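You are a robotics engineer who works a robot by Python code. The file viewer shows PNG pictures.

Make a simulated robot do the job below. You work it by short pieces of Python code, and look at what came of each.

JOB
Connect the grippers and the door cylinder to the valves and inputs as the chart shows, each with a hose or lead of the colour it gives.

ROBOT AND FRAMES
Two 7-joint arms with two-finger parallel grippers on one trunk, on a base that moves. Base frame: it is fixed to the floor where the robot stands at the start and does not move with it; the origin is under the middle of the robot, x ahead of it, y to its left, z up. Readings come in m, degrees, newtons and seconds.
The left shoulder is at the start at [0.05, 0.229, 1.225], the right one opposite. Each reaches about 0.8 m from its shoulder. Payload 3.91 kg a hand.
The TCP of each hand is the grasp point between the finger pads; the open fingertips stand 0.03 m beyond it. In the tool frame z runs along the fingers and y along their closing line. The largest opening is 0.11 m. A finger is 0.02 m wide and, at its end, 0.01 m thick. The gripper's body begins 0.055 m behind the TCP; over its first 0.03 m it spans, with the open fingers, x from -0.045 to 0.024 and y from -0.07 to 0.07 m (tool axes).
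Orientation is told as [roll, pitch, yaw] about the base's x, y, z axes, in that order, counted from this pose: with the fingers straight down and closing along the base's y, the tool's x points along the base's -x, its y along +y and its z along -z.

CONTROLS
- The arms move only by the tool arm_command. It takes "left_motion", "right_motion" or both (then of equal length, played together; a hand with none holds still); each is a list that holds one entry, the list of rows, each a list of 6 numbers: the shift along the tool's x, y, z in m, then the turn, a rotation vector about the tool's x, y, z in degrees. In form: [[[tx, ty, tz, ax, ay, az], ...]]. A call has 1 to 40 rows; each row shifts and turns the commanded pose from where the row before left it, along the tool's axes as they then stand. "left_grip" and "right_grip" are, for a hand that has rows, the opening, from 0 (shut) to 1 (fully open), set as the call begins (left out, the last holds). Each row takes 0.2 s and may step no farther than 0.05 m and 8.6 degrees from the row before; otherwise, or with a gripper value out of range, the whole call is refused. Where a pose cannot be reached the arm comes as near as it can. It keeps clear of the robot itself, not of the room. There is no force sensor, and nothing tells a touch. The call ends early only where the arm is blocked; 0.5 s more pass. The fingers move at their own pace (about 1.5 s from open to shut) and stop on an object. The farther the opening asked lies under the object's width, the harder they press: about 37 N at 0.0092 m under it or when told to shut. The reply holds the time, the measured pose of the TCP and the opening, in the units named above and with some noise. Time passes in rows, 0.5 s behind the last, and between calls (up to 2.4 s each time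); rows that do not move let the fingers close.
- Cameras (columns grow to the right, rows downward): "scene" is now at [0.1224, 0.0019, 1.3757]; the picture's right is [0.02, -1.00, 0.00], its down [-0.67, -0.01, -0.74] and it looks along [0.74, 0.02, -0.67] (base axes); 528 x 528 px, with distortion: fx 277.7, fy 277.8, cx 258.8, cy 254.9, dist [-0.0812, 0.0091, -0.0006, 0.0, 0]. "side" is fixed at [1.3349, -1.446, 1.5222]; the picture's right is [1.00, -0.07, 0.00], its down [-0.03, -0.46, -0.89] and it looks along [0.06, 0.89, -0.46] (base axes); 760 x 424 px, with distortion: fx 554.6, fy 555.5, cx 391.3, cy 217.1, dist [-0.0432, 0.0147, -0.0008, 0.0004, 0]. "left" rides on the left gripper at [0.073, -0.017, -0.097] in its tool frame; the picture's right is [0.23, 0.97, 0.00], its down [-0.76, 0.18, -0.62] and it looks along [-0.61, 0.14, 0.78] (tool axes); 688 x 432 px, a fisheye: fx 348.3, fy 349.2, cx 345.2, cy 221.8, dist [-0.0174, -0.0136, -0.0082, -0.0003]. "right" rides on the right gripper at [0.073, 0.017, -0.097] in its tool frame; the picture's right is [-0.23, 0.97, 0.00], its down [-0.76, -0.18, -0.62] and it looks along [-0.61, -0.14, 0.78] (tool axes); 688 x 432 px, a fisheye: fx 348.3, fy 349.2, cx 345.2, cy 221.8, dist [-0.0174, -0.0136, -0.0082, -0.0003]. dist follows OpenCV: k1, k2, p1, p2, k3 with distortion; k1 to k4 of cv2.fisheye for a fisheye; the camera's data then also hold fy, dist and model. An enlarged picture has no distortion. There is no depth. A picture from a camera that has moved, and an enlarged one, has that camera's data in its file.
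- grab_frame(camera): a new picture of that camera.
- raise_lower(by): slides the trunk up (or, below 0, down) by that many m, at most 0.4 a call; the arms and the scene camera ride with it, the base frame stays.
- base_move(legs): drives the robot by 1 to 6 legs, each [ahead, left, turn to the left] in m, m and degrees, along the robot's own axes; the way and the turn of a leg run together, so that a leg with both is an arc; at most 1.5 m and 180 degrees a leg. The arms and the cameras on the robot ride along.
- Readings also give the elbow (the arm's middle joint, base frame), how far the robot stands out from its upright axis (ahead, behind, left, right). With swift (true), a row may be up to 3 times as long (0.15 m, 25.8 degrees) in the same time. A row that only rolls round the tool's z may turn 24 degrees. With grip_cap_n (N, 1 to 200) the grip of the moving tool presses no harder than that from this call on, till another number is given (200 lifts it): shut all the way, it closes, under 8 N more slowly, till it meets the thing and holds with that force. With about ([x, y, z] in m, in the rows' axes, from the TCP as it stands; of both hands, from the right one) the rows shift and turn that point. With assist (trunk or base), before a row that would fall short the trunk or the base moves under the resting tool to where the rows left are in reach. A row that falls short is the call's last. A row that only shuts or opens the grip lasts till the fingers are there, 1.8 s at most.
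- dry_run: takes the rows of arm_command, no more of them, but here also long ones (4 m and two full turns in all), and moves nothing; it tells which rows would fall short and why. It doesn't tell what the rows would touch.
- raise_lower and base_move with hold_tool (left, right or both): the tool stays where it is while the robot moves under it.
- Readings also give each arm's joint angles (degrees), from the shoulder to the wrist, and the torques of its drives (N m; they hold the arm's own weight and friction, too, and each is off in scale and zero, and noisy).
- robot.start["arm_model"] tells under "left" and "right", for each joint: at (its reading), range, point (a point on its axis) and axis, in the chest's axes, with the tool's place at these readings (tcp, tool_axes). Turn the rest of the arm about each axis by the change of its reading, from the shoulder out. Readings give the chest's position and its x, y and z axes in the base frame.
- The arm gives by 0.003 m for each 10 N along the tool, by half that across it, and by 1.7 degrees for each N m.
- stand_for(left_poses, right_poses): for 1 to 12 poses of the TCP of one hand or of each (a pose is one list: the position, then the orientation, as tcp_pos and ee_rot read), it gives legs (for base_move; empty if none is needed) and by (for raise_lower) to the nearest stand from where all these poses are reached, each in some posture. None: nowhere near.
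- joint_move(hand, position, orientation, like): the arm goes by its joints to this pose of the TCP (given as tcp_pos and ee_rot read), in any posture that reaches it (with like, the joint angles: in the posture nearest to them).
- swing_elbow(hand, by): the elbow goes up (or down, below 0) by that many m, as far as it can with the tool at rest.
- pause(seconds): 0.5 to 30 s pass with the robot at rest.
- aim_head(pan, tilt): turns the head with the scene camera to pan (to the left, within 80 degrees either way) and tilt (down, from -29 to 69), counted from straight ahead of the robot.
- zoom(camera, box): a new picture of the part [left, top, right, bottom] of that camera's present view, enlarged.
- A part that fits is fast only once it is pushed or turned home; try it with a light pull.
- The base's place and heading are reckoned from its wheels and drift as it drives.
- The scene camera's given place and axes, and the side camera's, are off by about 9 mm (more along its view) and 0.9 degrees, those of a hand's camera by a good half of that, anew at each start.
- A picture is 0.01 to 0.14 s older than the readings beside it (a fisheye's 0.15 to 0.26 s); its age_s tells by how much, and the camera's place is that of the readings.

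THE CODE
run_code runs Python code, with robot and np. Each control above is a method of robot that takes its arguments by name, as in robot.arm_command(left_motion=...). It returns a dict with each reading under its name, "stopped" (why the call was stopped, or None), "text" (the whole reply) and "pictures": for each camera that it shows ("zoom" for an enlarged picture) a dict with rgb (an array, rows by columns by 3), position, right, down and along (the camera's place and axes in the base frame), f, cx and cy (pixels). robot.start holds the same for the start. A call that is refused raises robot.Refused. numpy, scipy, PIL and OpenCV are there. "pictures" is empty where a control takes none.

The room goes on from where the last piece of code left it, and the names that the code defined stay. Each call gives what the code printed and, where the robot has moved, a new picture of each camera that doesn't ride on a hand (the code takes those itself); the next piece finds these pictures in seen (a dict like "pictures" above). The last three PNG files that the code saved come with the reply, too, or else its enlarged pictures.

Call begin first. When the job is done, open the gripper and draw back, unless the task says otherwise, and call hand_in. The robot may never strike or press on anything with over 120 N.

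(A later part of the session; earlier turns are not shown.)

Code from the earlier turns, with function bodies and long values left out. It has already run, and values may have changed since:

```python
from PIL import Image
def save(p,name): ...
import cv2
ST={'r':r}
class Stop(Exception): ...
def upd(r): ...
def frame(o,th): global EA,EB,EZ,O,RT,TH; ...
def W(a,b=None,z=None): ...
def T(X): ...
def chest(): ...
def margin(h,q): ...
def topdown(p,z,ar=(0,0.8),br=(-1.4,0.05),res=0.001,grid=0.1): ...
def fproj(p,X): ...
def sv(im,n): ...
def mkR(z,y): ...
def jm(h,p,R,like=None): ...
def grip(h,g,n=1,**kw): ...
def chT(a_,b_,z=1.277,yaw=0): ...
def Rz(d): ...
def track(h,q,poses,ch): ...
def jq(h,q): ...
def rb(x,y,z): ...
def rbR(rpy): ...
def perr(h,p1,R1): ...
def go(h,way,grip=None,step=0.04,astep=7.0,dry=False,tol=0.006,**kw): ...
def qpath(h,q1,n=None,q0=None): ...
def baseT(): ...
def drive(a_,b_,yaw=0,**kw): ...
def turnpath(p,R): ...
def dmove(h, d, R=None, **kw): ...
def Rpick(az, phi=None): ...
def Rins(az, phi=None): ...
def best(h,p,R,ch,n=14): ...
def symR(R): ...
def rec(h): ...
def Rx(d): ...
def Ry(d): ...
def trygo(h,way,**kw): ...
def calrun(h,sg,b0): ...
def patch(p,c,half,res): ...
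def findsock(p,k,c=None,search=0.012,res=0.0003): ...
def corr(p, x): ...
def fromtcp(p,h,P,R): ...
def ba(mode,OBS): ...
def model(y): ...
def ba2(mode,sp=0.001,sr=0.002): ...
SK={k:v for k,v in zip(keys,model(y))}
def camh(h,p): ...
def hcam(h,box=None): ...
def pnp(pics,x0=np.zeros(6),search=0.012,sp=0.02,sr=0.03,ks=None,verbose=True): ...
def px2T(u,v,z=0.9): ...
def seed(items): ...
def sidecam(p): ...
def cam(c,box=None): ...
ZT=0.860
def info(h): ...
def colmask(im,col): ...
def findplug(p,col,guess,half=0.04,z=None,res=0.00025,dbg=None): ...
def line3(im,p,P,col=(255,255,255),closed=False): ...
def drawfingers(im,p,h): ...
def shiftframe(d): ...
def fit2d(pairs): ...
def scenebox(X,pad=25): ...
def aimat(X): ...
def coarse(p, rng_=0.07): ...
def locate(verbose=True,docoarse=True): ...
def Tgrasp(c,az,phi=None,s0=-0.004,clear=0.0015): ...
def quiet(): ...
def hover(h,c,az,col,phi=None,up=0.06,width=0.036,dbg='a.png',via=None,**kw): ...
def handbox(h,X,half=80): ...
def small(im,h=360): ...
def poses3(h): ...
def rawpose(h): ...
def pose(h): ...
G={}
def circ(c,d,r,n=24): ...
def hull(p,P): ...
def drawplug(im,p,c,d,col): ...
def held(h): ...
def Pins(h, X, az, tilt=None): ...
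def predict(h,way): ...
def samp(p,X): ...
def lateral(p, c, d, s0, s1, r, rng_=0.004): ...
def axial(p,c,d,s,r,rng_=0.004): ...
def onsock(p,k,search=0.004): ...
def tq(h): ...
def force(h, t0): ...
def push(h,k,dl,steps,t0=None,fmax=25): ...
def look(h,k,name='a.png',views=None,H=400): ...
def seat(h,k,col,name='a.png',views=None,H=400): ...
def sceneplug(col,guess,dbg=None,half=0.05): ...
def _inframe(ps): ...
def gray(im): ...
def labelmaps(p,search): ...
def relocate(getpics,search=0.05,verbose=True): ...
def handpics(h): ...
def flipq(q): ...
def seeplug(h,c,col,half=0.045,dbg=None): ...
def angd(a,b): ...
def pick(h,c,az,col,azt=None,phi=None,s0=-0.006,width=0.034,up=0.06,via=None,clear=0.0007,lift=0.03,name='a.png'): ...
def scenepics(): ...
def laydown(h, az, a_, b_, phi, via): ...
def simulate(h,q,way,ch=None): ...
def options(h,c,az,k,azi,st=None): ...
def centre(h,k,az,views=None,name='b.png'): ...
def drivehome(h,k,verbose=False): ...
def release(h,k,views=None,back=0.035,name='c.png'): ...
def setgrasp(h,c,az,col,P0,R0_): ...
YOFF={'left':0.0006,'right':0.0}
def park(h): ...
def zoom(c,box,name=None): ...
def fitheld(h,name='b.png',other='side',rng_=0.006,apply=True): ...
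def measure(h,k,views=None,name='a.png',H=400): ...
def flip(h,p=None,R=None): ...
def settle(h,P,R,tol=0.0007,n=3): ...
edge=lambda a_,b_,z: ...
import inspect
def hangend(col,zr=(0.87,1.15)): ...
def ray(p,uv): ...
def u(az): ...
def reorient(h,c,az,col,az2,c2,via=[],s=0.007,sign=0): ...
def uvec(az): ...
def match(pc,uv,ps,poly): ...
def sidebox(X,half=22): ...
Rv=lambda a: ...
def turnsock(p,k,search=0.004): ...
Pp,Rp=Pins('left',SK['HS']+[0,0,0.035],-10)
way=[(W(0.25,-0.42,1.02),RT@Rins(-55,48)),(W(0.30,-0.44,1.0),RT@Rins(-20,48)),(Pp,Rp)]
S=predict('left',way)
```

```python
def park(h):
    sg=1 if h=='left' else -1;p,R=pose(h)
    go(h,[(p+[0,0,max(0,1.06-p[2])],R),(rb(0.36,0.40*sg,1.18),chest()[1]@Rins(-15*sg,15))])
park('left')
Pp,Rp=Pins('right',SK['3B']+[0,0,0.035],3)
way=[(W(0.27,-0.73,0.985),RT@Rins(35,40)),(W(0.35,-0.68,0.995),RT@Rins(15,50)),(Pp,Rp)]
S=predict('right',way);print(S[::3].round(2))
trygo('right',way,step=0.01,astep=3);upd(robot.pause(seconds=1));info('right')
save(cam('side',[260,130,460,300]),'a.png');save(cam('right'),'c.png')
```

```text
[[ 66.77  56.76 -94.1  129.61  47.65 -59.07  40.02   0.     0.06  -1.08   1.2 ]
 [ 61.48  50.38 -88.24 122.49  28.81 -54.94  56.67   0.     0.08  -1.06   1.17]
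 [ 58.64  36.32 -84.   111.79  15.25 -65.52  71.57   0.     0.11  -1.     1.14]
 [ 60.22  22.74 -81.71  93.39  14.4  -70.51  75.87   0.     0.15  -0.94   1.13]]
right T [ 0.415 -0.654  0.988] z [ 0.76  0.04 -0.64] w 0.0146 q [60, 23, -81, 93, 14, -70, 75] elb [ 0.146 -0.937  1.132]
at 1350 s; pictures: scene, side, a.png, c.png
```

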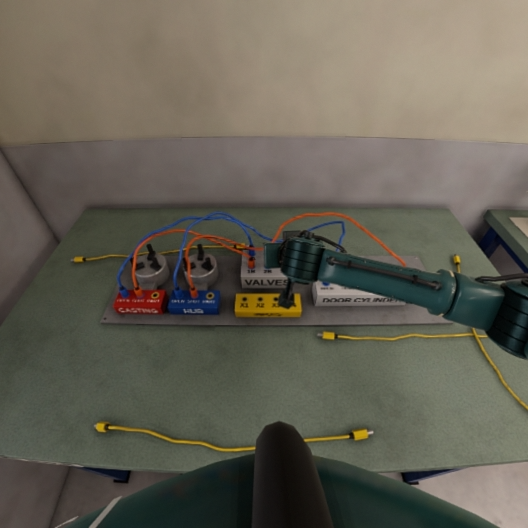

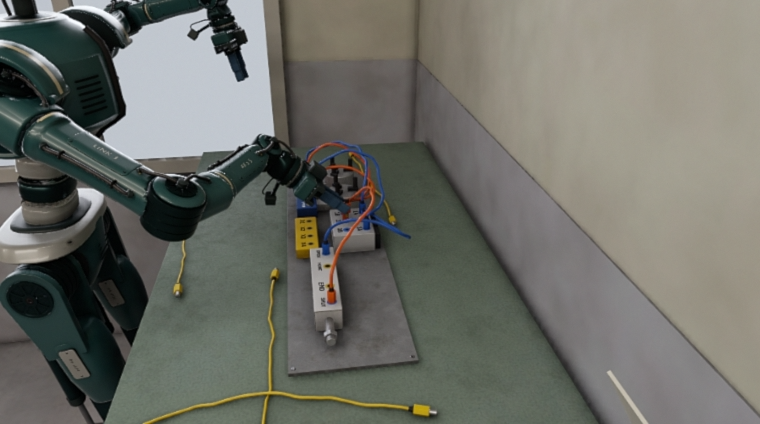

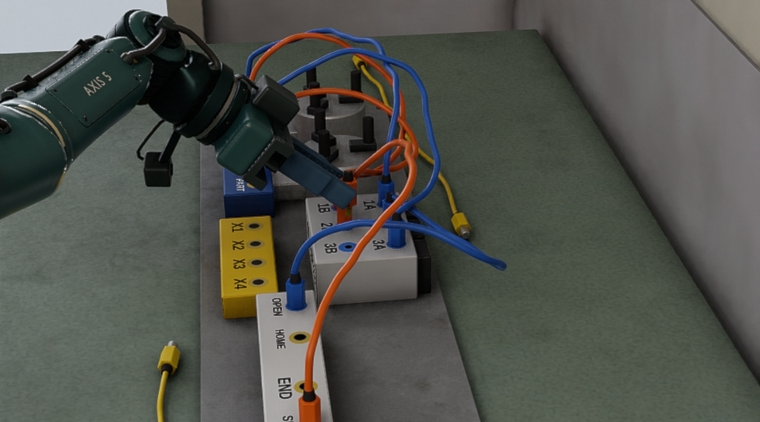

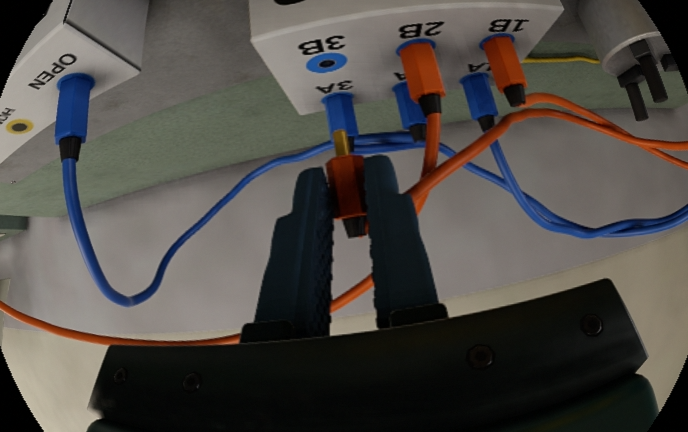

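```python
centre('right','3B',3)
```

```text
right port [-0.1 -0.3 -0.1];  side port None; lat -0.2 (0.336) lat 0.2 (0.093) | shift [ 0.2  0.2 -1.1] tip-port [0.8 0.2 2.9]
  right port [-0.2 -0.8 -0.6];  side port None; lat 0.2 (0.331) lat 0.1 (0.110) | shift [ 0.1 -0.3 -1.4] tip-port [ 0.6 -0.1  4.6]
at 1353 s; pictures: scene, side, b.png
```

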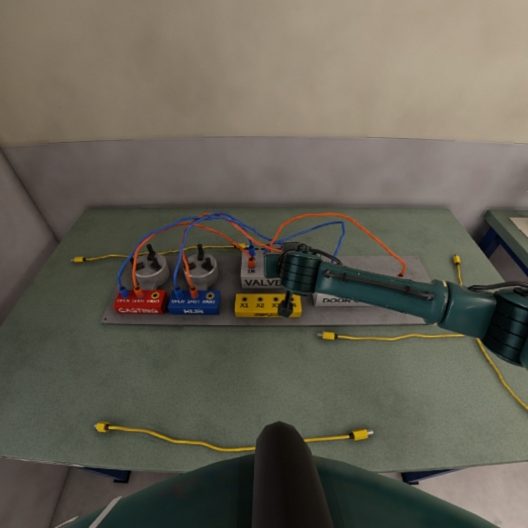

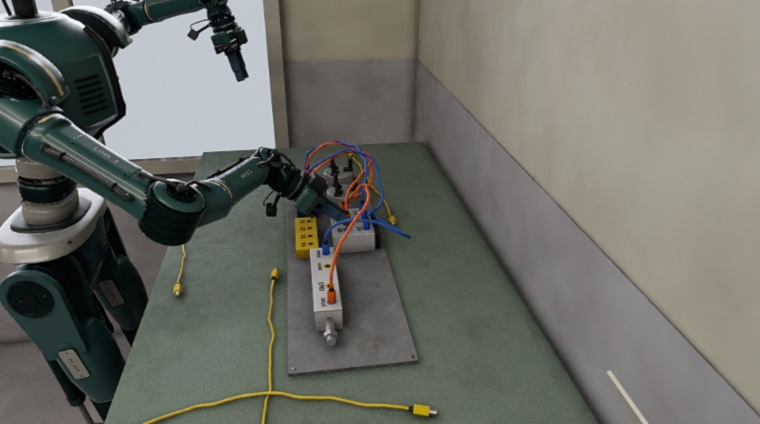

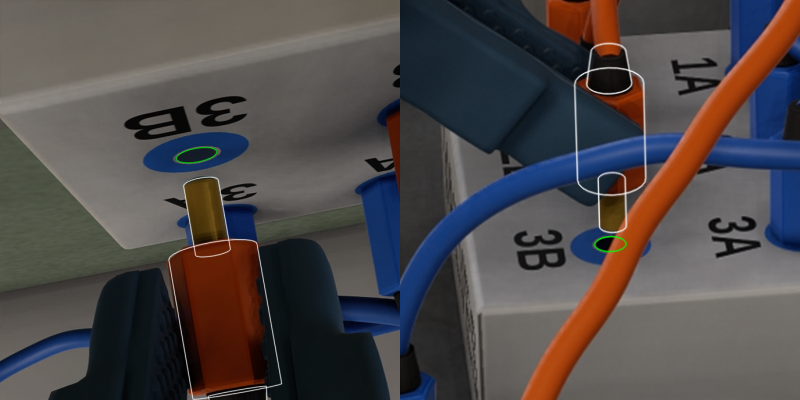

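```python
drivehome('right','3B');release('right','3B');info('right')
```

```text
push 2.3/1 0.7/0 -0.8/-0 -1.9/-2 -3.1/-5 -4.2/-7 -5.7/-6 -7.4/-9 -8.0/-11 -8.2/-14 -12.4/-10 -12.6/-16 -12.4/-16 -11.8/-21
  pull -12.2/-18 -11.8/-14 -12.3/-10 -11.9/-7 -12.4/-2 -12.1/1 -12.6/5
right T [ 0.325 -0.658  1.072] z [ 0.77  0.04 -0.64] w 0.0214 q [62, 27, -77, 119, 18, -92, 78] elb [ 0.139 -0.959  1.146]
at 1369 s; pictures: scene, side, c.png
```

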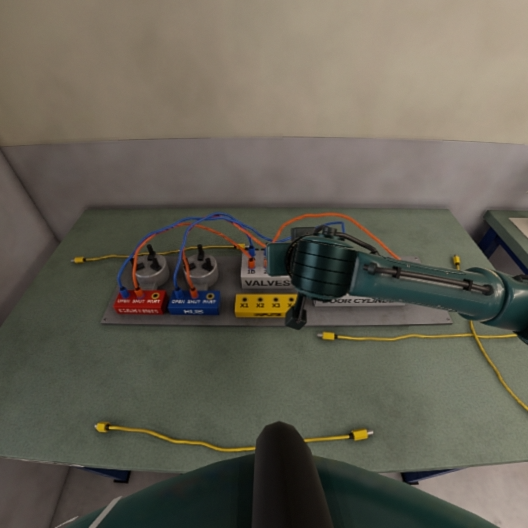

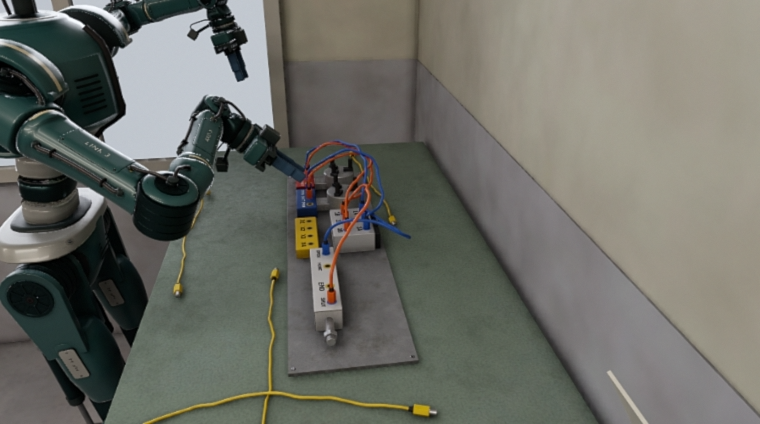

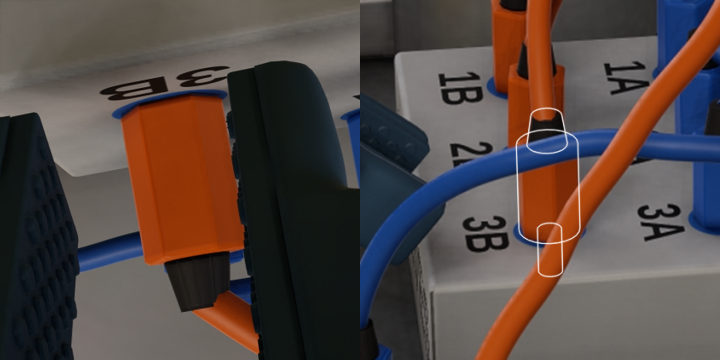

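```python
park('right');upd(robot.aim_head(pan=0,tilt=52));upd(robot.pause(seconds=0.5))
cL,azL,sc=sceneplug('yellow',(0.09,-0.315),dbg='a.png');print(cL,azL,sc)
cR,azR,sc=sceneplug('yellow',(0.09,-0.775),dbg='b.png');print(cR,azR,sc)
sv(np.hstack([np.array(Image.open('a.png')),np.array(Image.open('b.png'))]),'a.png');import os;os.remove('b.png')
for st in (None,(-0.22,-0.58,1.277,0)):
    print(st);options('left',cL,azL,'CP',-10,st);options('right',cR,azR,'X1',10,st)
```

```text
[ 0.086 -0.309  0.867] 90.0 0.6800995469093323
[ 0.083 -0.772  0.867] -91.0 0.6896656155586243
None
left 1 err 0.0 margin 2 pick [78, 35, -130, 127, -119, 106, -165] ins [52, 62, -85, 109, -162, 42, -112] elbow b -0.22 -0.1
left -1 err 0.0 margin 6 pick [76, 32, -134, 122, 60, -101, 16] ins [68, 61, -105, 109, 15, -40, 80] elbow b -0.23 -0.1
right 1 err 0.0 margin 2 pick [72, 8, -126, 109, -104, 104, -156] ins [67, 10, -104, 92, -162, 70, -86] elbow b -0.91 -0.86
right -1 err 0.0 margin 5 pick [73, 7, -127, 109, 77, -103, 24] ins [68, 10, -106, 92, 19, -69, 95] elbow b -0.91 -0.86
(-0.22, -0.58, 1.277, 0)
left 1 none
left -1 err 0.0 margin 5 pick [76, 28, -127, 111, 63, -102, 6] ins [64, 51, -95, 97, 24, -40, 70] elbow b -0.22 -0.1
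right 1 err 0.0 margin 3 pick [75, 14, -124, 104, -108, 103, -169] ins [66, 13, -99, 83, -160, 61, -96] elbow b -0.91 -0.86
right -1 err 0.0 margin 5 pick [76, 13, -125, 104, 74, -102, 12] ins [67, 12, -101, 83, 21, -61, 86] elbow b -0.91 -0.86
at 1373 s; pictures: scene, side, a.png
```

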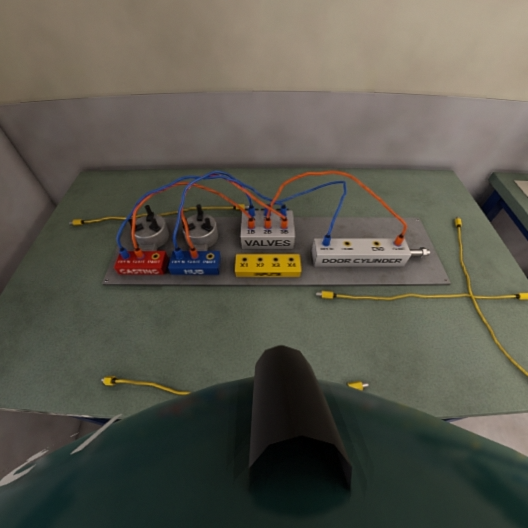

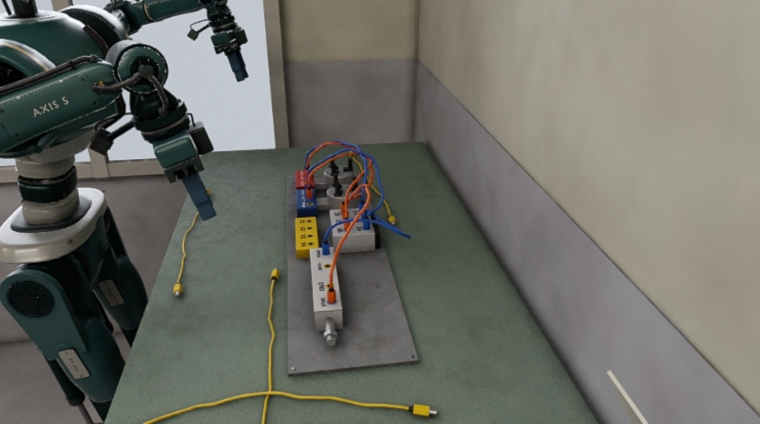

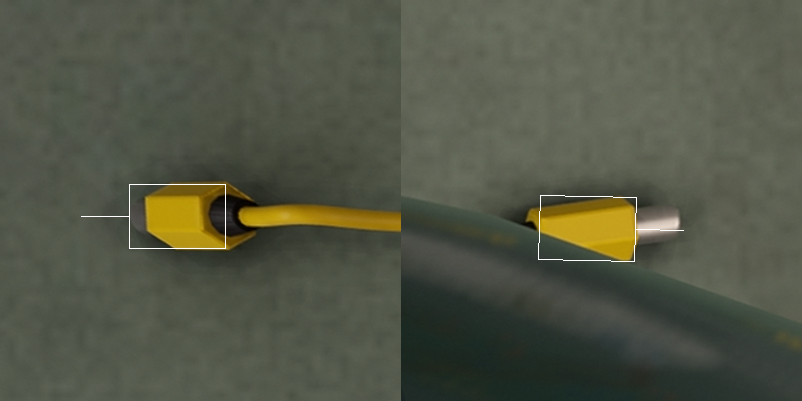

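```python
upd(robot.aim_head(pan=0,tilt=45))
P,R=Tgrasp(cL,90,45,s0=-0.006)
way=[(W(P+[0.03,0,0.14]),RT@Rpick(110,80)),(W(P+[0,0,0.06]),RT@R)]
S=predict('left',way+[(W(P),RT@R)]);print(S[::3].round(2))
trygo('left',way,grip=0.034/0.11);upd(robot.pause(seconds=0.5))
X=W(0.086,-0.309,0.868);p0=cam('scene');uv=fproj(p0,X)[0]
ims=[cam('left',handbox('left',X,60)),cam('side',sidebox(X,14)),cam('scene',[uv[0]-22,uv[1]-22,uv[0]+22,uv[1]+22])]
sv(np.hstack([small(i['rgb'],380) for i in ims]),'a.png')
```

```text
[[  60.03   94.2   -46.74  125.38   95.88  -88.05   10.74    0.     -0.11   -0.07    1.29]
 [  55.54   87.34  -50.91  133.8    88.86  -92.09    3.32    0.     -0.08   -0.07    1.27]
 [  51.1    74.61  -58.1   139.32   77.67 -100.39   -1.73    0.     -0.03   -0.08    1.22]
 [  56.39   60.38  -80.67  139.     62.45 -113.     -0.55    0.      0.03   -0.12    1.18]
 [  75.48   39.82 -121.97  131.19   61.31 -112.91   12.12    0.      0.13   -0.19    1.2 ]]
at 1378 s; pictures: scene, side, a.png
```

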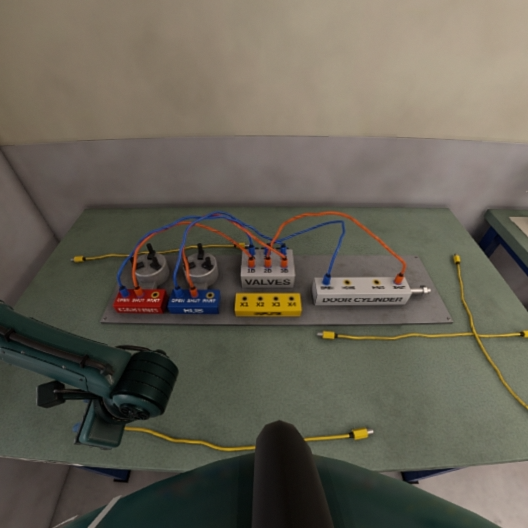

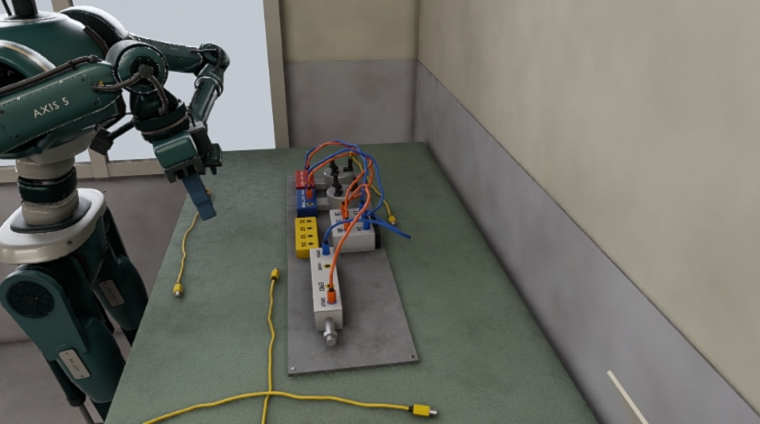

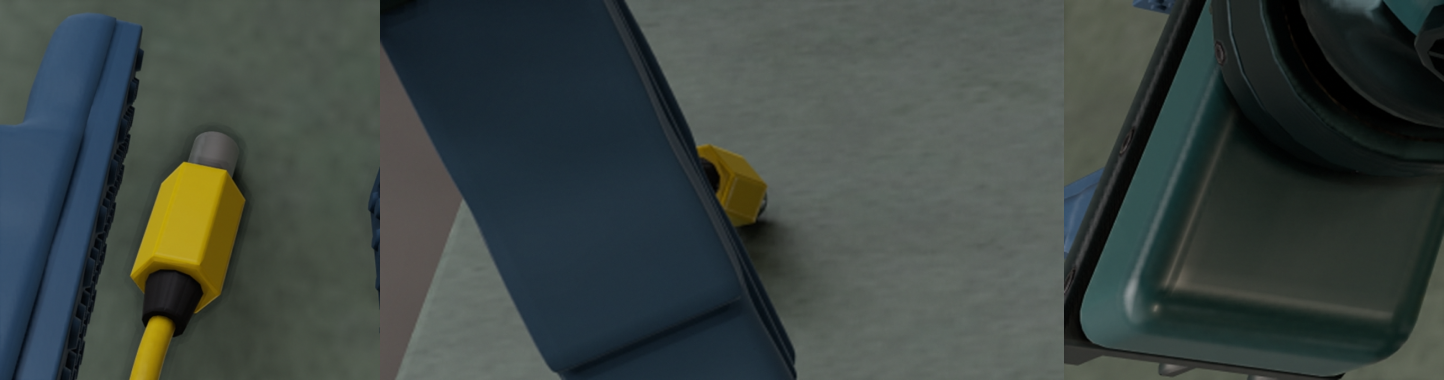

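```python
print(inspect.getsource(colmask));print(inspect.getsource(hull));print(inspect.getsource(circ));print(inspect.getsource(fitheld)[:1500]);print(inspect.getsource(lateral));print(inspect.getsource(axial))
trygo('right',[(rb(0.22,-0.52,1.30),chest()[1]@Rins(-20,10))])
X=W(0.086,-0.313,0.872);ims=[cam('left',handbox('left',X,60)),cam('side',sidebox(X,14))]
sv(np.hstack([small(i['rgb'],380) for i in ims]),'a.png')
```

```text
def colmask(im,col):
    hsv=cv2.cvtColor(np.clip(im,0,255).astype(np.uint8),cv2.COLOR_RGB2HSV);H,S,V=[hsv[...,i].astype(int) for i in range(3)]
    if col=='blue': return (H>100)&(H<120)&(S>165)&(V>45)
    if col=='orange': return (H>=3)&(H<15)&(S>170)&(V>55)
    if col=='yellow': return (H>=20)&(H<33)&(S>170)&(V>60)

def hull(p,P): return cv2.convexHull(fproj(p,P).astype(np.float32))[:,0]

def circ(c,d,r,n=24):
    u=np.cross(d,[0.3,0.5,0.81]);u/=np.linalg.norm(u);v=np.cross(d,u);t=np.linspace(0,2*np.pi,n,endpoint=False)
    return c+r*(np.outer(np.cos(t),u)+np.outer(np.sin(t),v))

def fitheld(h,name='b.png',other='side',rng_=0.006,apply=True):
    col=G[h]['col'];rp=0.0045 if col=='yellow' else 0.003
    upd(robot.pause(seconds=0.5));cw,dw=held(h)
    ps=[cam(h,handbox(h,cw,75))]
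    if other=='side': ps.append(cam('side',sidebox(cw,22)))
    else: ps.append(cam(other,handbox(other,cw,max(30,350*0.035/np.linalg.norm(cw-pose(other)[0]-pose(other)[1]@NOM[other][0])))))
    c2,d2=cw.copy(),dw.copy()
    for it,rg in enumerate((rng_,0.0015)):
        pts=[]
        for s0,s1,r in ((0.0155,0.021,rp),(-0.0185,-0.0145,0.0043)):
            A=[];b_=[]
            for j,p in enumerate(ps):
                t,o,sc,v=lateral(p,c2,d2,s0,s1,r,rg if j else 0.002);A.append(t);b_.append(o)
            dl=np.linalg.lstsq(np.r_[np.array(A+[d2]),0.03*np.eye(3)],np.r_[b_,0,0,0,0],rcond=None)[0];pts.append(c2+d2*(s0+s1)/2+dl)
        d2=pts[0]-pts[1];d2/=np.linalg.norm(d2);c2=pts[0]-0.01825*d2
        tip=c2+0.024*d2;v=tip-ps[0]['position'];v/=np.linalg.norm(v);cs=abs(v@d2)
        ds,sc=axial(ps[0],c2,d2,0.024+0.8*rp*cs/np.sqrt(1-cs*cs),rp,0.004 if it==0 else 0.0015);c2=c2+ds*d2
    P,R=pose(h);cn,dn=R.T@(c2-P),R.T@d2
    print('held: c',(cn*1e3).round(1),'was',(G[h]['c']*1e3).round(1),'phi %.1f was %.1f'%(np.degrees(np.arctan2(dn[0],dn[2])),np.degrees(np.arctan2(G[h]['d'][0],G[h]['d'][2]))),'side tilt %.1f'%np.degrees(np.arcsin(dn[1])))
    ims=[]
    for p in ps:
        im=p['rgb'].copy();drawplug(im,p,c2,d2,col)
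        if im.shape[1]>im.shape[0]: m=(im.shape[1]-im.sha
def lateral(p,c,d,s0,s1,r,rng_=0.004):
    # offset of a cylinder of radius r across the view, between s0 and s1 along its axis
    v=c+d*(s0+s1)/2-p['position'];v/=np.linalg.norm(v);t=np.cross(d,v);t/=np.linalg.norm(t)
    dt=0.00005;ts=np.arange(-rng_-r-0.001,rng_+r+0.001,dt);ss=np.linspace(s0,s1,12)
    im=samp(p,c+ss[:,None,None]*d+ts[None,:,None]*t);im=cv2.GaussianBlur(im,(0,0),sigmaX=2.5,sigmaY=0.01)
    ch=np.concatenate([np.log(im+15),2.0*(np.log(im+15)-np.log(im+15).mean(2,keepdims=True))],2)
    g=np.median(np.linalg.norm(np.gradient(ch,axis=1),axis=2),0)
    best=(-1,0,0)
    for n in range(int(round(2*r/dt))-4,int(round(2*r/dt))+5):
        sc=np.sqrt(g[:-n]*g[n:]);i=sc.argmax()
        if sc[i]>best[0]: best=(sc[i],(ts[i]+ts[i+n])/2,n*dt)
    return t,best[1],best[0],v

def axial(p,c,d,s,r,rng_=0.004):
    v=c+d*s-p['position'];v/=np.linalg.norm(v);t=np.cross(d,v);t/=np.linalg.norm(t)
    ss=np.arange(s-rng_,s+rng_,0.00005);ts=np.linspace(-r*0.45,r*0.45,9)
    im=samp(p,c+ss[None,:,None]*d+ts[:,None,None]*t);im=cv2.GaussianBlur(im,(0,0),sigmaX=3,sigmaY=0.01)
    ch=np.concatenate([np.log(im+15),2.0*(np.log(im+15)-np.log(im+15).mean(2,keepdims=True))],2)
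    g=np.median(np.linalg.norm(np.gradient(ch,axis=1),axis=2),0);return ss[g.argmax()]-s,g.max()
at 1380 s; pictures: scene, side, a.png
```

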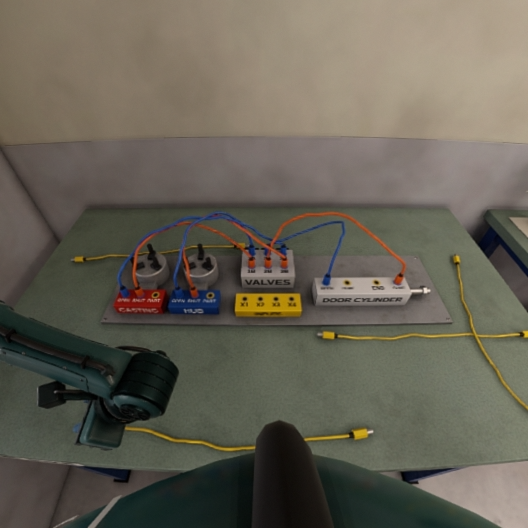

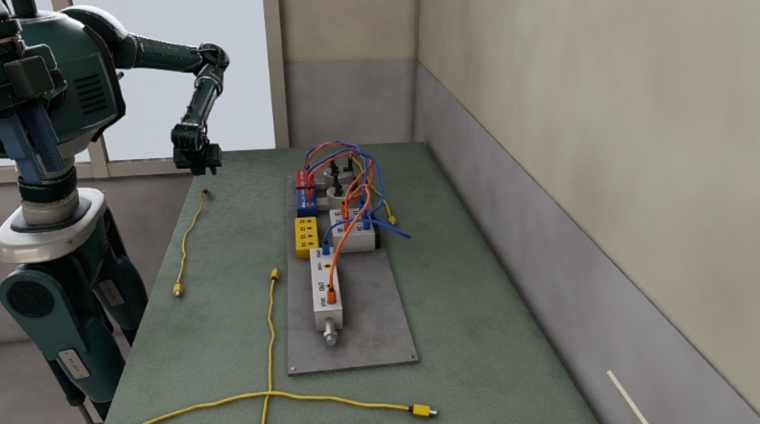

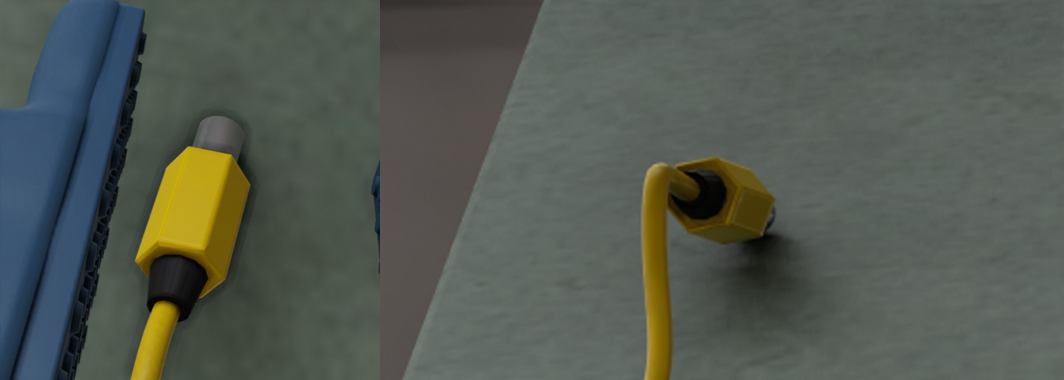

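```python
from scipy.optimize import minimize
def dirv(az,tilt): return uvec(az)*np.cos(np.radians(tilt))-EZ*np.sin(np.radians(tilt))
def hexpts(c,az,tilt,roll):
    d=dirv(az,tilt);e=uvec(az+90);f=np.cross(d,e);t=np.radians(roll+60*np.arange(6));ring=0.0083*(np.outer(np.cos(t),e)+np.outer(np.sin(t),f))
    return np.r_[c+0.012*d+ring,c-0.012*d+ring]
def fit3(pics,col,c0,az0,tilt0,name='a.png'):
    Hs=[]
    for p in pics:
        m=colmask(p['rgb'],col).astype(np.uint8);uv=fproj(p,W(c0))[0];sc=p['f']/np.linalg.norm(W(c0)-p['position'])
        dark=((p['rgb'].max(2)<55)).astype(np.uint8)
        k=int(sc*0.0065)|1;ker=cv2.getStructuringElement(cv2.MORPH_ELLIPSE,(k,k))
        mc=cv2.morphologyEx(m,cv2.MORPH_CLOSE,cv2.getStructuringElement(cv2.MORPH_ELLIPSE,(5,5)))
        core=cv2.morphologyEx(mc,cv2.MORPH_OPEN,ker);n,lab,st,ce=cv2.connectedComponentsWithStats(core)
        i=1+np.argmin(np.linalg.norm(ce[1:]-uv,axis=1));near=cv2.dilate((lab==i).astype(np.uint8),cv2.getStructuringElement(cv2.MORPH_ELLIPSE,(int(sc*0.004)|1,)*2))
        Hs.append((mc&near,mc|dark,sc))
    def cost(x):
        tot=0
        for p,(must,may,sc) in zip(pics,Hs):
            im=np.zeros(must.shape,np.uint8);cv2.fillConvexPoly(im,np.round(hull(p,W(hexpts(x[:3]*1e-3,*x[3:])))*16).astype(np.int32),255,cv2.LINE_AA,4);a_=im/255.
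            tot+=((must*(1-a_)).sum()+(a_*(1-may)).sum())/sc**2*1e6
        return tot
    best=None
    for roll in (0,20,40):
        x0=np.r_[np.array(c0)*1e3,az0,tilt0,roll];sim=np.r_[[x0],x0+np.diag([2,2,2,6,6,10])]
        r=minimize(cost,x0,method='Nelder-Mead',options=dict(initial_simplex=sim,xatol=0.05,fatol=0.02,maxfev=500))
        if best is None or r.fun<best.fun: best=r
    x=best.x;c=x[:3]*1e-3;ims=[]
    for p in pics:
        im=p['rgb'].copy();drawplug(im,p,W(c),RT@dirv(x[3],x[4]),col)
        if im.shape[1]>im.shape[0]: m=(im.shape[1]-im.shape[0])//2;im=im[:,m:m+im.shape[0]]
        ims.append(small(im,380))
    sv(np.hstack(ims),name);print('fit',c.round(4),x[3:].round(1),'cost mm2',round(best.fun,1));return c,x[3],x[4]
c3,az3,tl3=fit3(ims,'yellow',np.array([0.086,-0.314,0.874]),85,25)
```

```text
fit [ 0.087 -0.318  0.873] [82.7 36.9 39.7] cost mm2 64.4
at 1380 s; pictures: a.png
```

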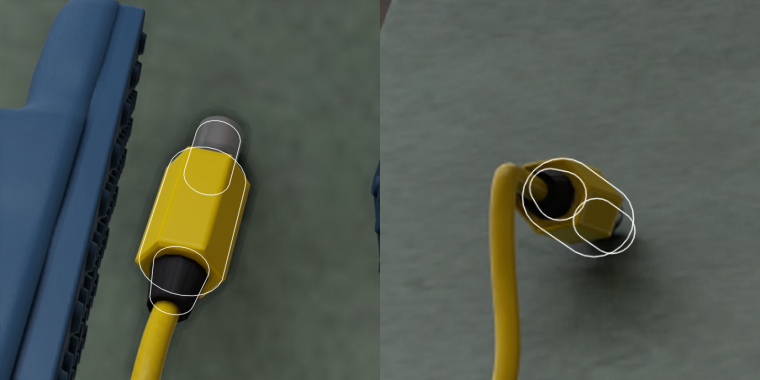

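```python
src=inspect.getsource(fit3)
src=src.replace("p['rgb'].max(2)<55","p['rgb'].max(2)<30").replace("        return tot\n","        t=np.radians(x[4]);low=x[2]-1e3*ZT-max(24*np.sin(t)+4.5*np.cos(t),12*abs(np.sin(t))+7.3*np.cos(t))\n        return tot+15*low**2\n")
exec(src,globals());FIT3SRC=src
c3,az3,tl3=fit3(ims,'yellow',np.array([0.086,-0.316,0.875]),83,27)
```

```text
fit [ 0.087 -0.319  0.875] [88.5 27.  14.8] cost mm2 139.9
at 1380 s; pictures: a.png
```

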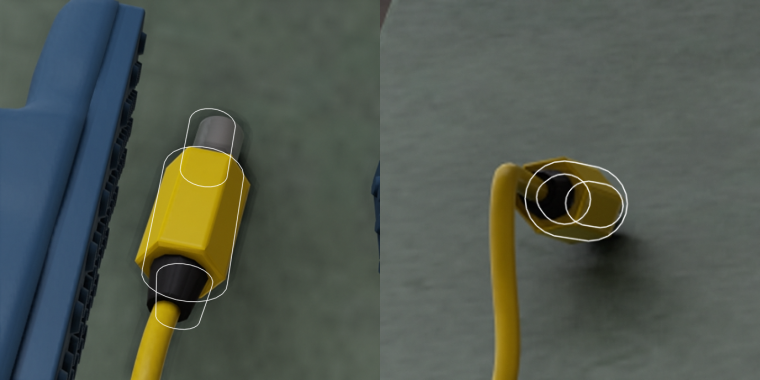

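```python
def pick3(h,c,az,tilt,col,rel=45,width=0.032,via=[],lift=0.03):
    R=Rpick(az,rel+tilt);P=np.array(c)-R@np.array([-0.002,YOFF[h],0.0285])
    low=P[2]-0.03*np.sin(np.radians(rel+tilt))-0.01*abs(np.cos(np.radians(rel+tilt)))-ZT;print('tip clearance',round(low*1e3,1))
    if low<0.0007: P[2]+=0.0007-low
    go(h,via+[(W(P+[0,0,0.03]),RT@R)],grip=width/0.11);go(h,[(W(P),RT@R)],step=0.006);settle(h,W(P),RT@R,tol=0.0009,n=2)
    grip(h,0,grip_cap_n=200);P0,R0_=pose(h);wd=ST['r'][h+'_gripper_width'];print('width',wd)
    cc=R0_.T@(W(c)-P0);dd=R0_.T@(RT@dirv(az,tilt));cc[1]=YOFF[h];dd[1]=0;G[h]=dict(c=cc,d=dd/np.linalg.norm(dd),col=col)
    go(h,[(P0+[0,0,lift],R0_)],step=0.01);info(h)
    if wd<0.012: raise Stop('no plug in the jaws')
pick3('left',[0.0865,-0.3172,0.876],83,30,'yellow')
way=[(W(0.13,-0.33,0.98),RT@Rins(-80,10)),(W(0.23,-0.35,1.0),RT@Rins(-25,45))]
S=predict('left',way);print(S[::3].round(2));trygo('left',way,step=0.015,astep=4);fitheld('left',apply=False)
```

```text
tip clearance 12.5
width 0.0143
left T [ 0.084 -0.323  0.933] z [ 0.02  0.25 -0.97] w 0.0143 q [80, 66, -122, 140, 50, -83, -14] elb [ 0.029 -0.101  1.236]
[[  82.26   70.81 -119.33  139.57   55.91  -77.38  -16.77    0.      0.01   -0.09    1.25]
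 [  87.33   82.07 -112.94  135.22   75.47  -63.47  -25.56    0.     -0.05   -0.07    1.26]
 [  85.72   85.71 -112.36  134.47   69.41  -48.31   -7.79    0.     -0.07   -0.07    1.26]
 [  82.32   85.52 -112.72  134.64   47.67  -35.87   26.23    0.     -0.07   -0.07    1.26]]
held: c [ 0.4  1.  29.7] was [-1.9  0.6 28.8] phi 43.7 was 45.3 side tilt -0.5
at 1391 s; pictures: scene, side, b.png
```

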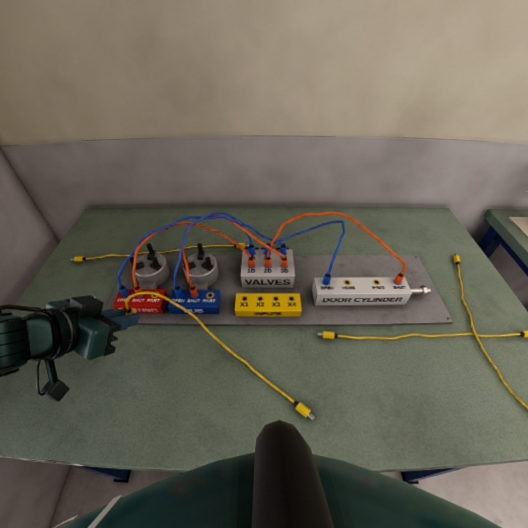

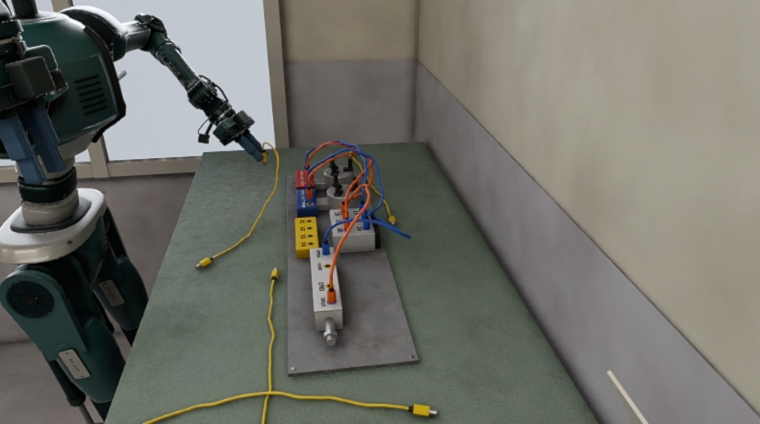

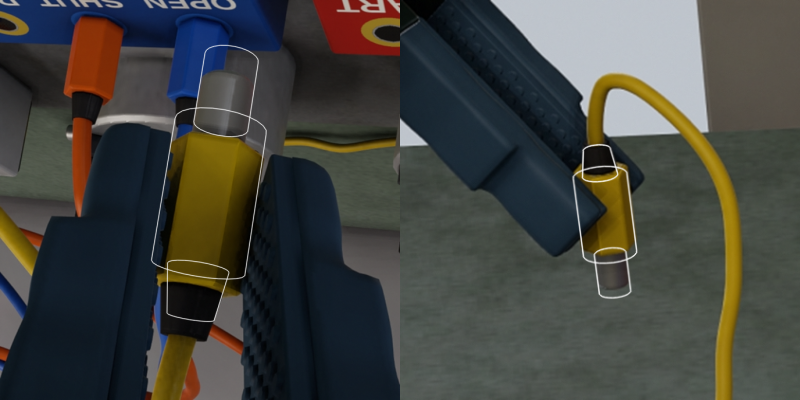

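```python
cn,dn=G['left']['fit'];G['left']['d']=dn;G['left']['c']=cn-0.0035*dn
c,az,sc=sceneplug('yellow',(0.13,-0.675),dbg='b.png');print(c,az,sc)
P,R=Tgrasp(c,az,48,s0=-0.006);via=[(rb(0.33,-0.35,1.18),RT@Rins(15,15)),(W(P+[0.0,0,0.10]),RT@Rpick(az,80))]
S=predict('right',via+[(W(P+[0,0,0.045]),RT@R),(W(P),RT@R)]);print(S[::3].round(2))
if S[:,7].max()<0.002: pick('right',c,az,'yellow',phi=48,up=0.045,via=via,width=0.032)
```

```text
[ 0.123 -0.674  0.867] -130.0 1.0880805253982544
[[  64.17  121.15  -36.09  115.89  113.17 -101.05   20.5     0.     -0.24   -1.11    1.36]
 [  63.03  113.37  -37.95  125.96  110.39  -93.18   22.41    0.     -0.2    -1.12    1.34]
 [  58.23  100.26  -37.73  131.73  102.31  -88.58   24.71    0.     -0.14   -1.14    1.31]
 [  54.96   81.99  -38.76  137.32   92.2   -95.92   32.3     0.     -0.05   -1.14    1.26]
 [  55.44   61.09  -48.38  139.43   82.6  -106.63   40.93    0.      0.03   -1.1     1.19]
 [  55.37   42.31  -61.15  134.61   74.23 -112.26   44.76    0.      0.09   -1.03    1.15]
 [  55.27   26.09  -72.76  123.43   68.95 -112.86   43.39    0.      0.13   -0.95    1.12]
 [  60.91   14.99  -86.25  104.05   78.62 -112.98   41.3     0.      0.16   -0.9     1.13]
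 [  63.72    6.14  -99.9    84.39   87.94 -111.04   35.32    0.      0.17   -0.85    1.14]]
plug [ 0.123 -0.674] -130.0 1.11
off mm [-0.5 -0.5 -0.2] width 0.0147
right T [ 0.135 -0.661  0.919] z [-0.43 -0.5  -0.75] w 0.0147 q [74, 4, -111, 86, 100, -101, 36] elb [ 0.184 -0.838  1.185]
at 1402 s; pictures: scene, side, b.png, a.png
```

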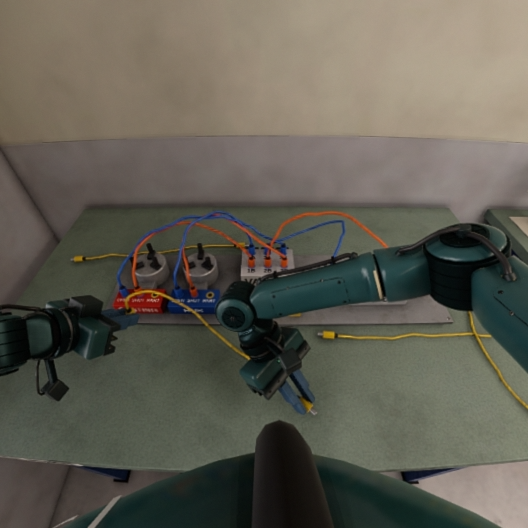

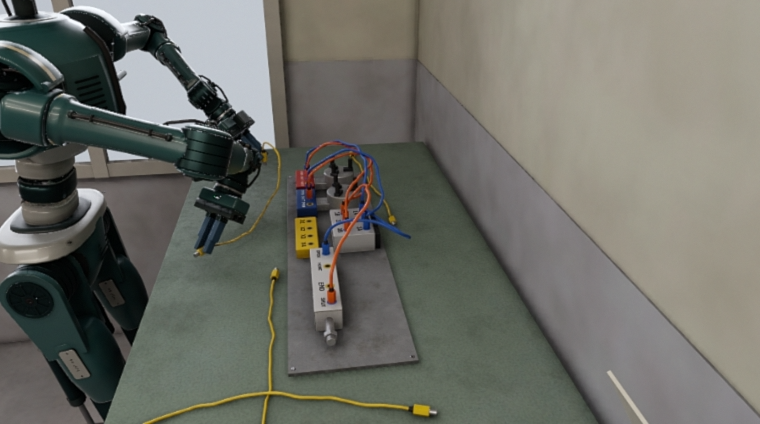

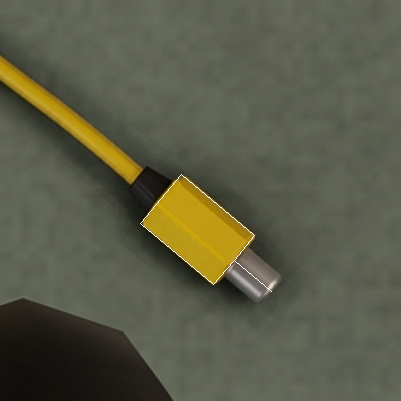

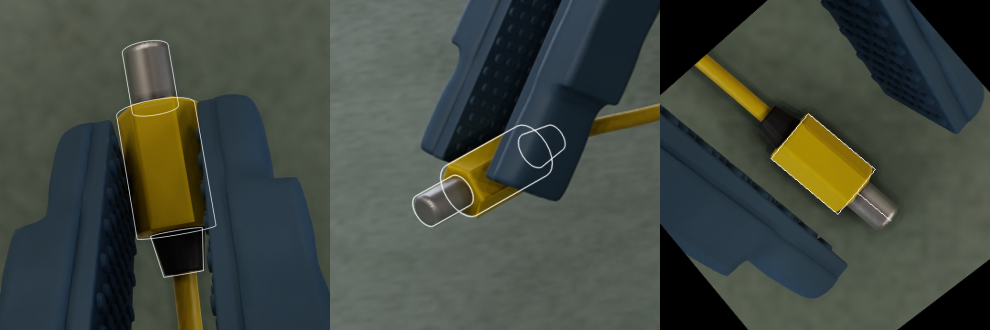

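```python
way=[(W(0.15,-0.66,0.955),RT@Rpick(-130,80)),(W(0.20,-0.665,0.98),RT@Rins(45,25))]
trygo('right',way,step=0.015,astep=4)
Pp,Rp=Pins('left',SK['CP']+[0,0,0.03],-8)
way=[(W(0.29,-0.345,0.995),RT@Rins(-12,45)),(Pp,Rp)]
S=predict('left',way);print(S[-1].round(2))
trygo('left',way,step=0.012,astep=3);info('left');fitheld('left',apply=False,rng_=0.003)
```

```text
[  75.95   62.02 -106.77  114.26   23.6   -45.54   76.99    0.      0.05   -0.11    1.23]
left T [ 0.339 -0.348  0.969] z [ 0.68 -0.09 -0.72] w 0.0143 q [74, 62, -104, 114, 24, -46, 76] elb [ 0.045 -0.109  1.225]
held: c [-2.4  0.6 25.9] was [-2.   1.  27.1] phi 50.7 was 43.7 side tilt -0.6
at 1409 s; pictures: scene, side, b.png
```

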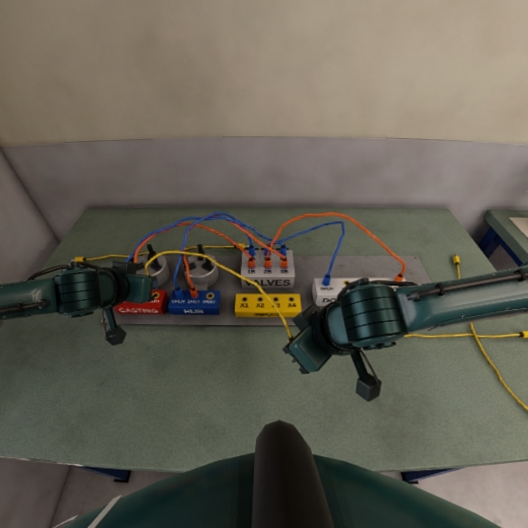

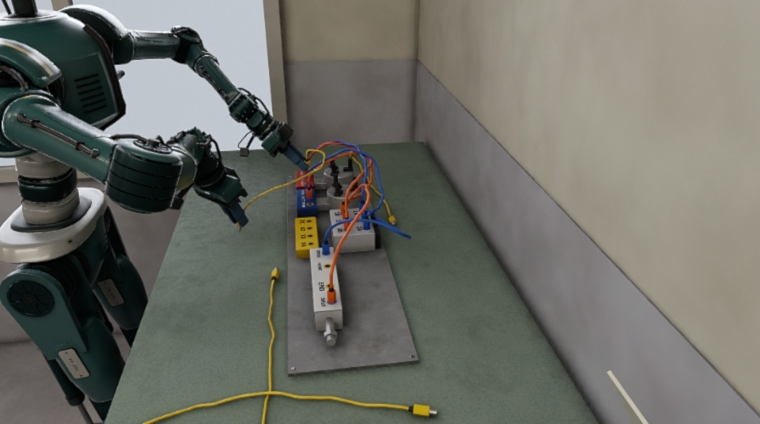

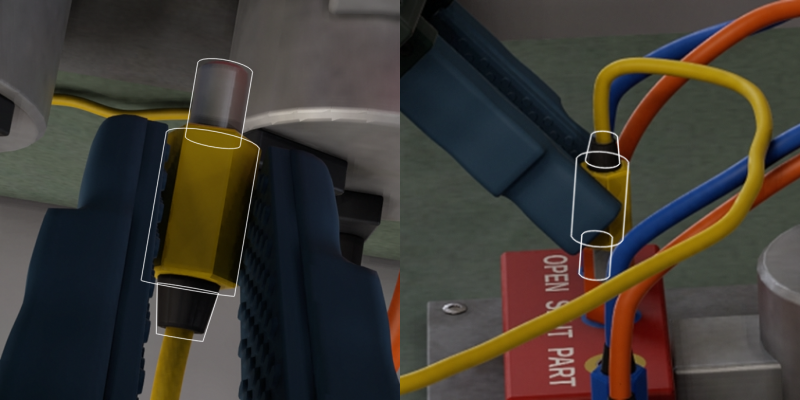

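```python
trygo('left',[Pins('left',SK['CP']+[-0.075,0,0.035],-8)],step=0.012);fitheld('left',apply=False,rng_=0.003)
```

```text
held: c [-2.9  0.8 28.5] was [-2.   1.  27.1] phi 43.9 was 43.7 side tilt 0.1
at 1411 s; pictures: scene, side, b.png
```

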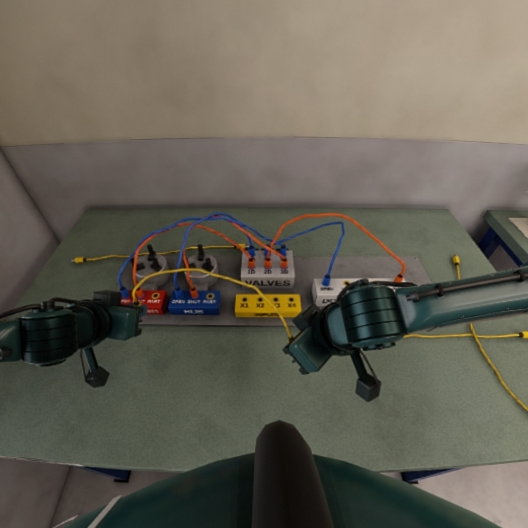

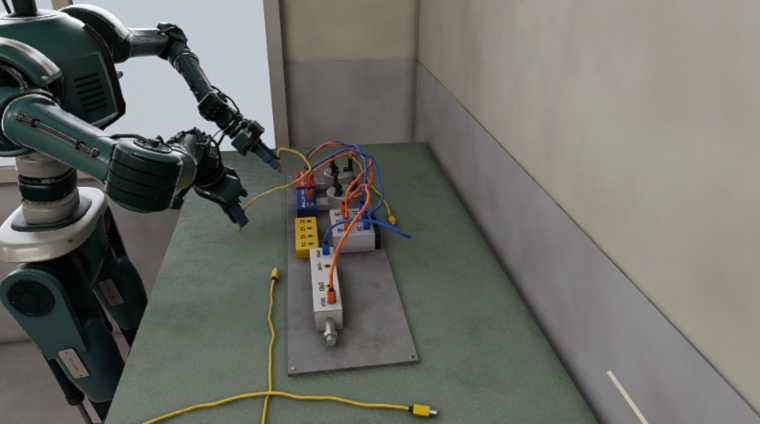

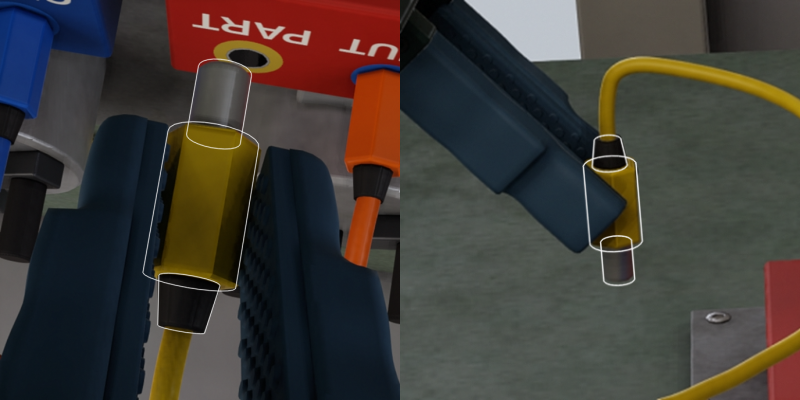

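```python
G['left']['c'],G['left']['d']=G['left']['fit']
go('left',[Pins('left',SK['CP']+[0,0,0.03],-8)],step=0.012);go('left',[Pins('left',SK['CP']+[0,0,0.005],-8)],step=0.008);upd(robot.pause(seconds=0.5))
try: print(measure('left','CP',['left'],'b.png'))
except Stop as e: print(e)
look('left','CP','c.png',views=['scene','side','right']);
```

```text
left port [-0.2 -0.  -0.4]; lat 0.1 (0.057) | shift [ 0.  -0.1 -2.2] tip-port [0.3 0.4 3.4]
(array([0.   , 0.   , 0.003]), array([ 0.   , -0.   , -0.002]))
at 1415 s; pictures: scene, side, b.png, c.png
```

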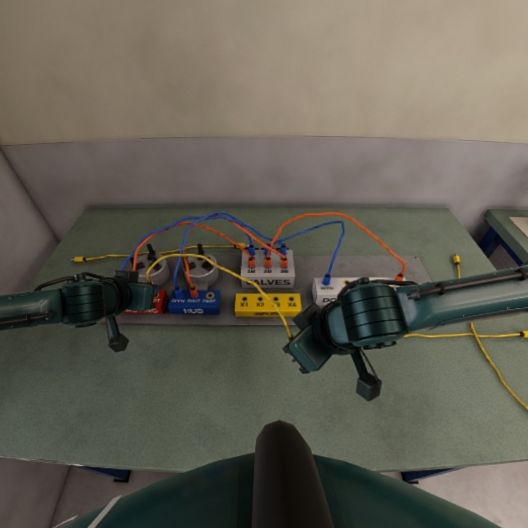

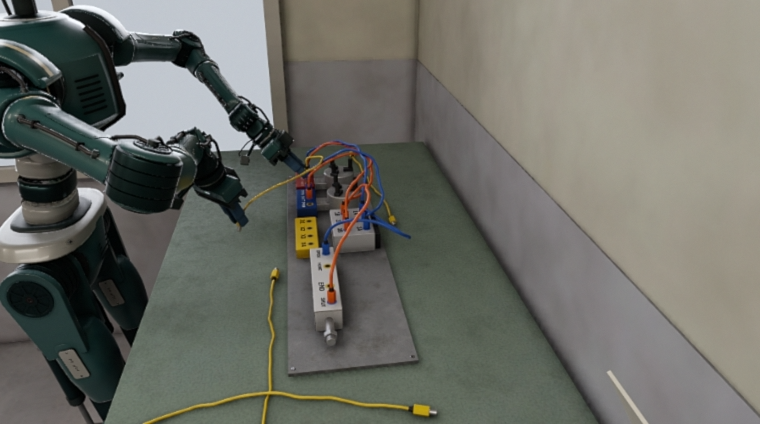

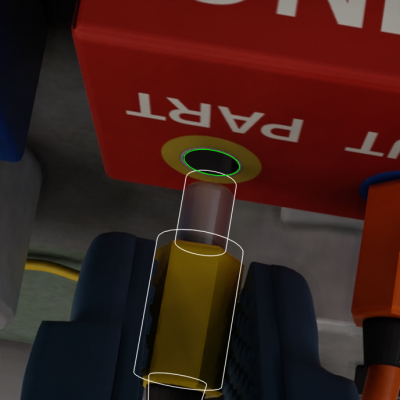

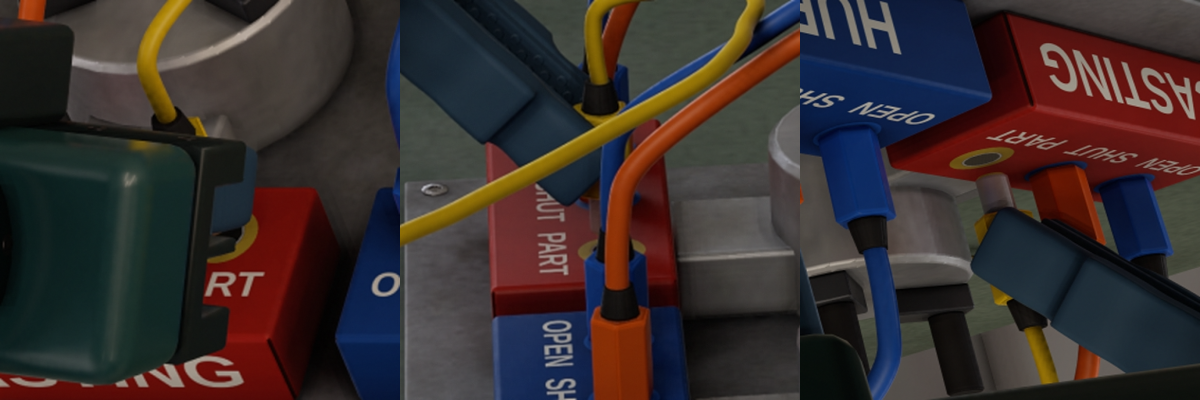

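```python
src=inspect.getsource(measure).replace("ds,sc=axial(p,c2,dw,0.024+ext,rp,0.003);c2=c2+ds*dw","ds=0");exec(src,globals());MEASURESRC=src
centre('left','CP',-8,views=['left','right'])
```

```text
left port [-0.  -0.3 -0. ];  right port [-0.1 -0.3 -1. ]; lat 0.3 (0.057) lat -1.1 (0.087) | shift [-1.5 -0.2 -0. ] tip-port [-1.1 -0.6  4.9]
  left port [-0.   0.1 -0.1];  right port [-0.1 -0.3 -1. ]; lat -0.2 (0.066) lat -1.3 (0.096) | shift [-1.4  0.2 -0. ] tip-port [-0.1  0.3  3.8]
at 1417 s; pictures: scene, side, b.png
```

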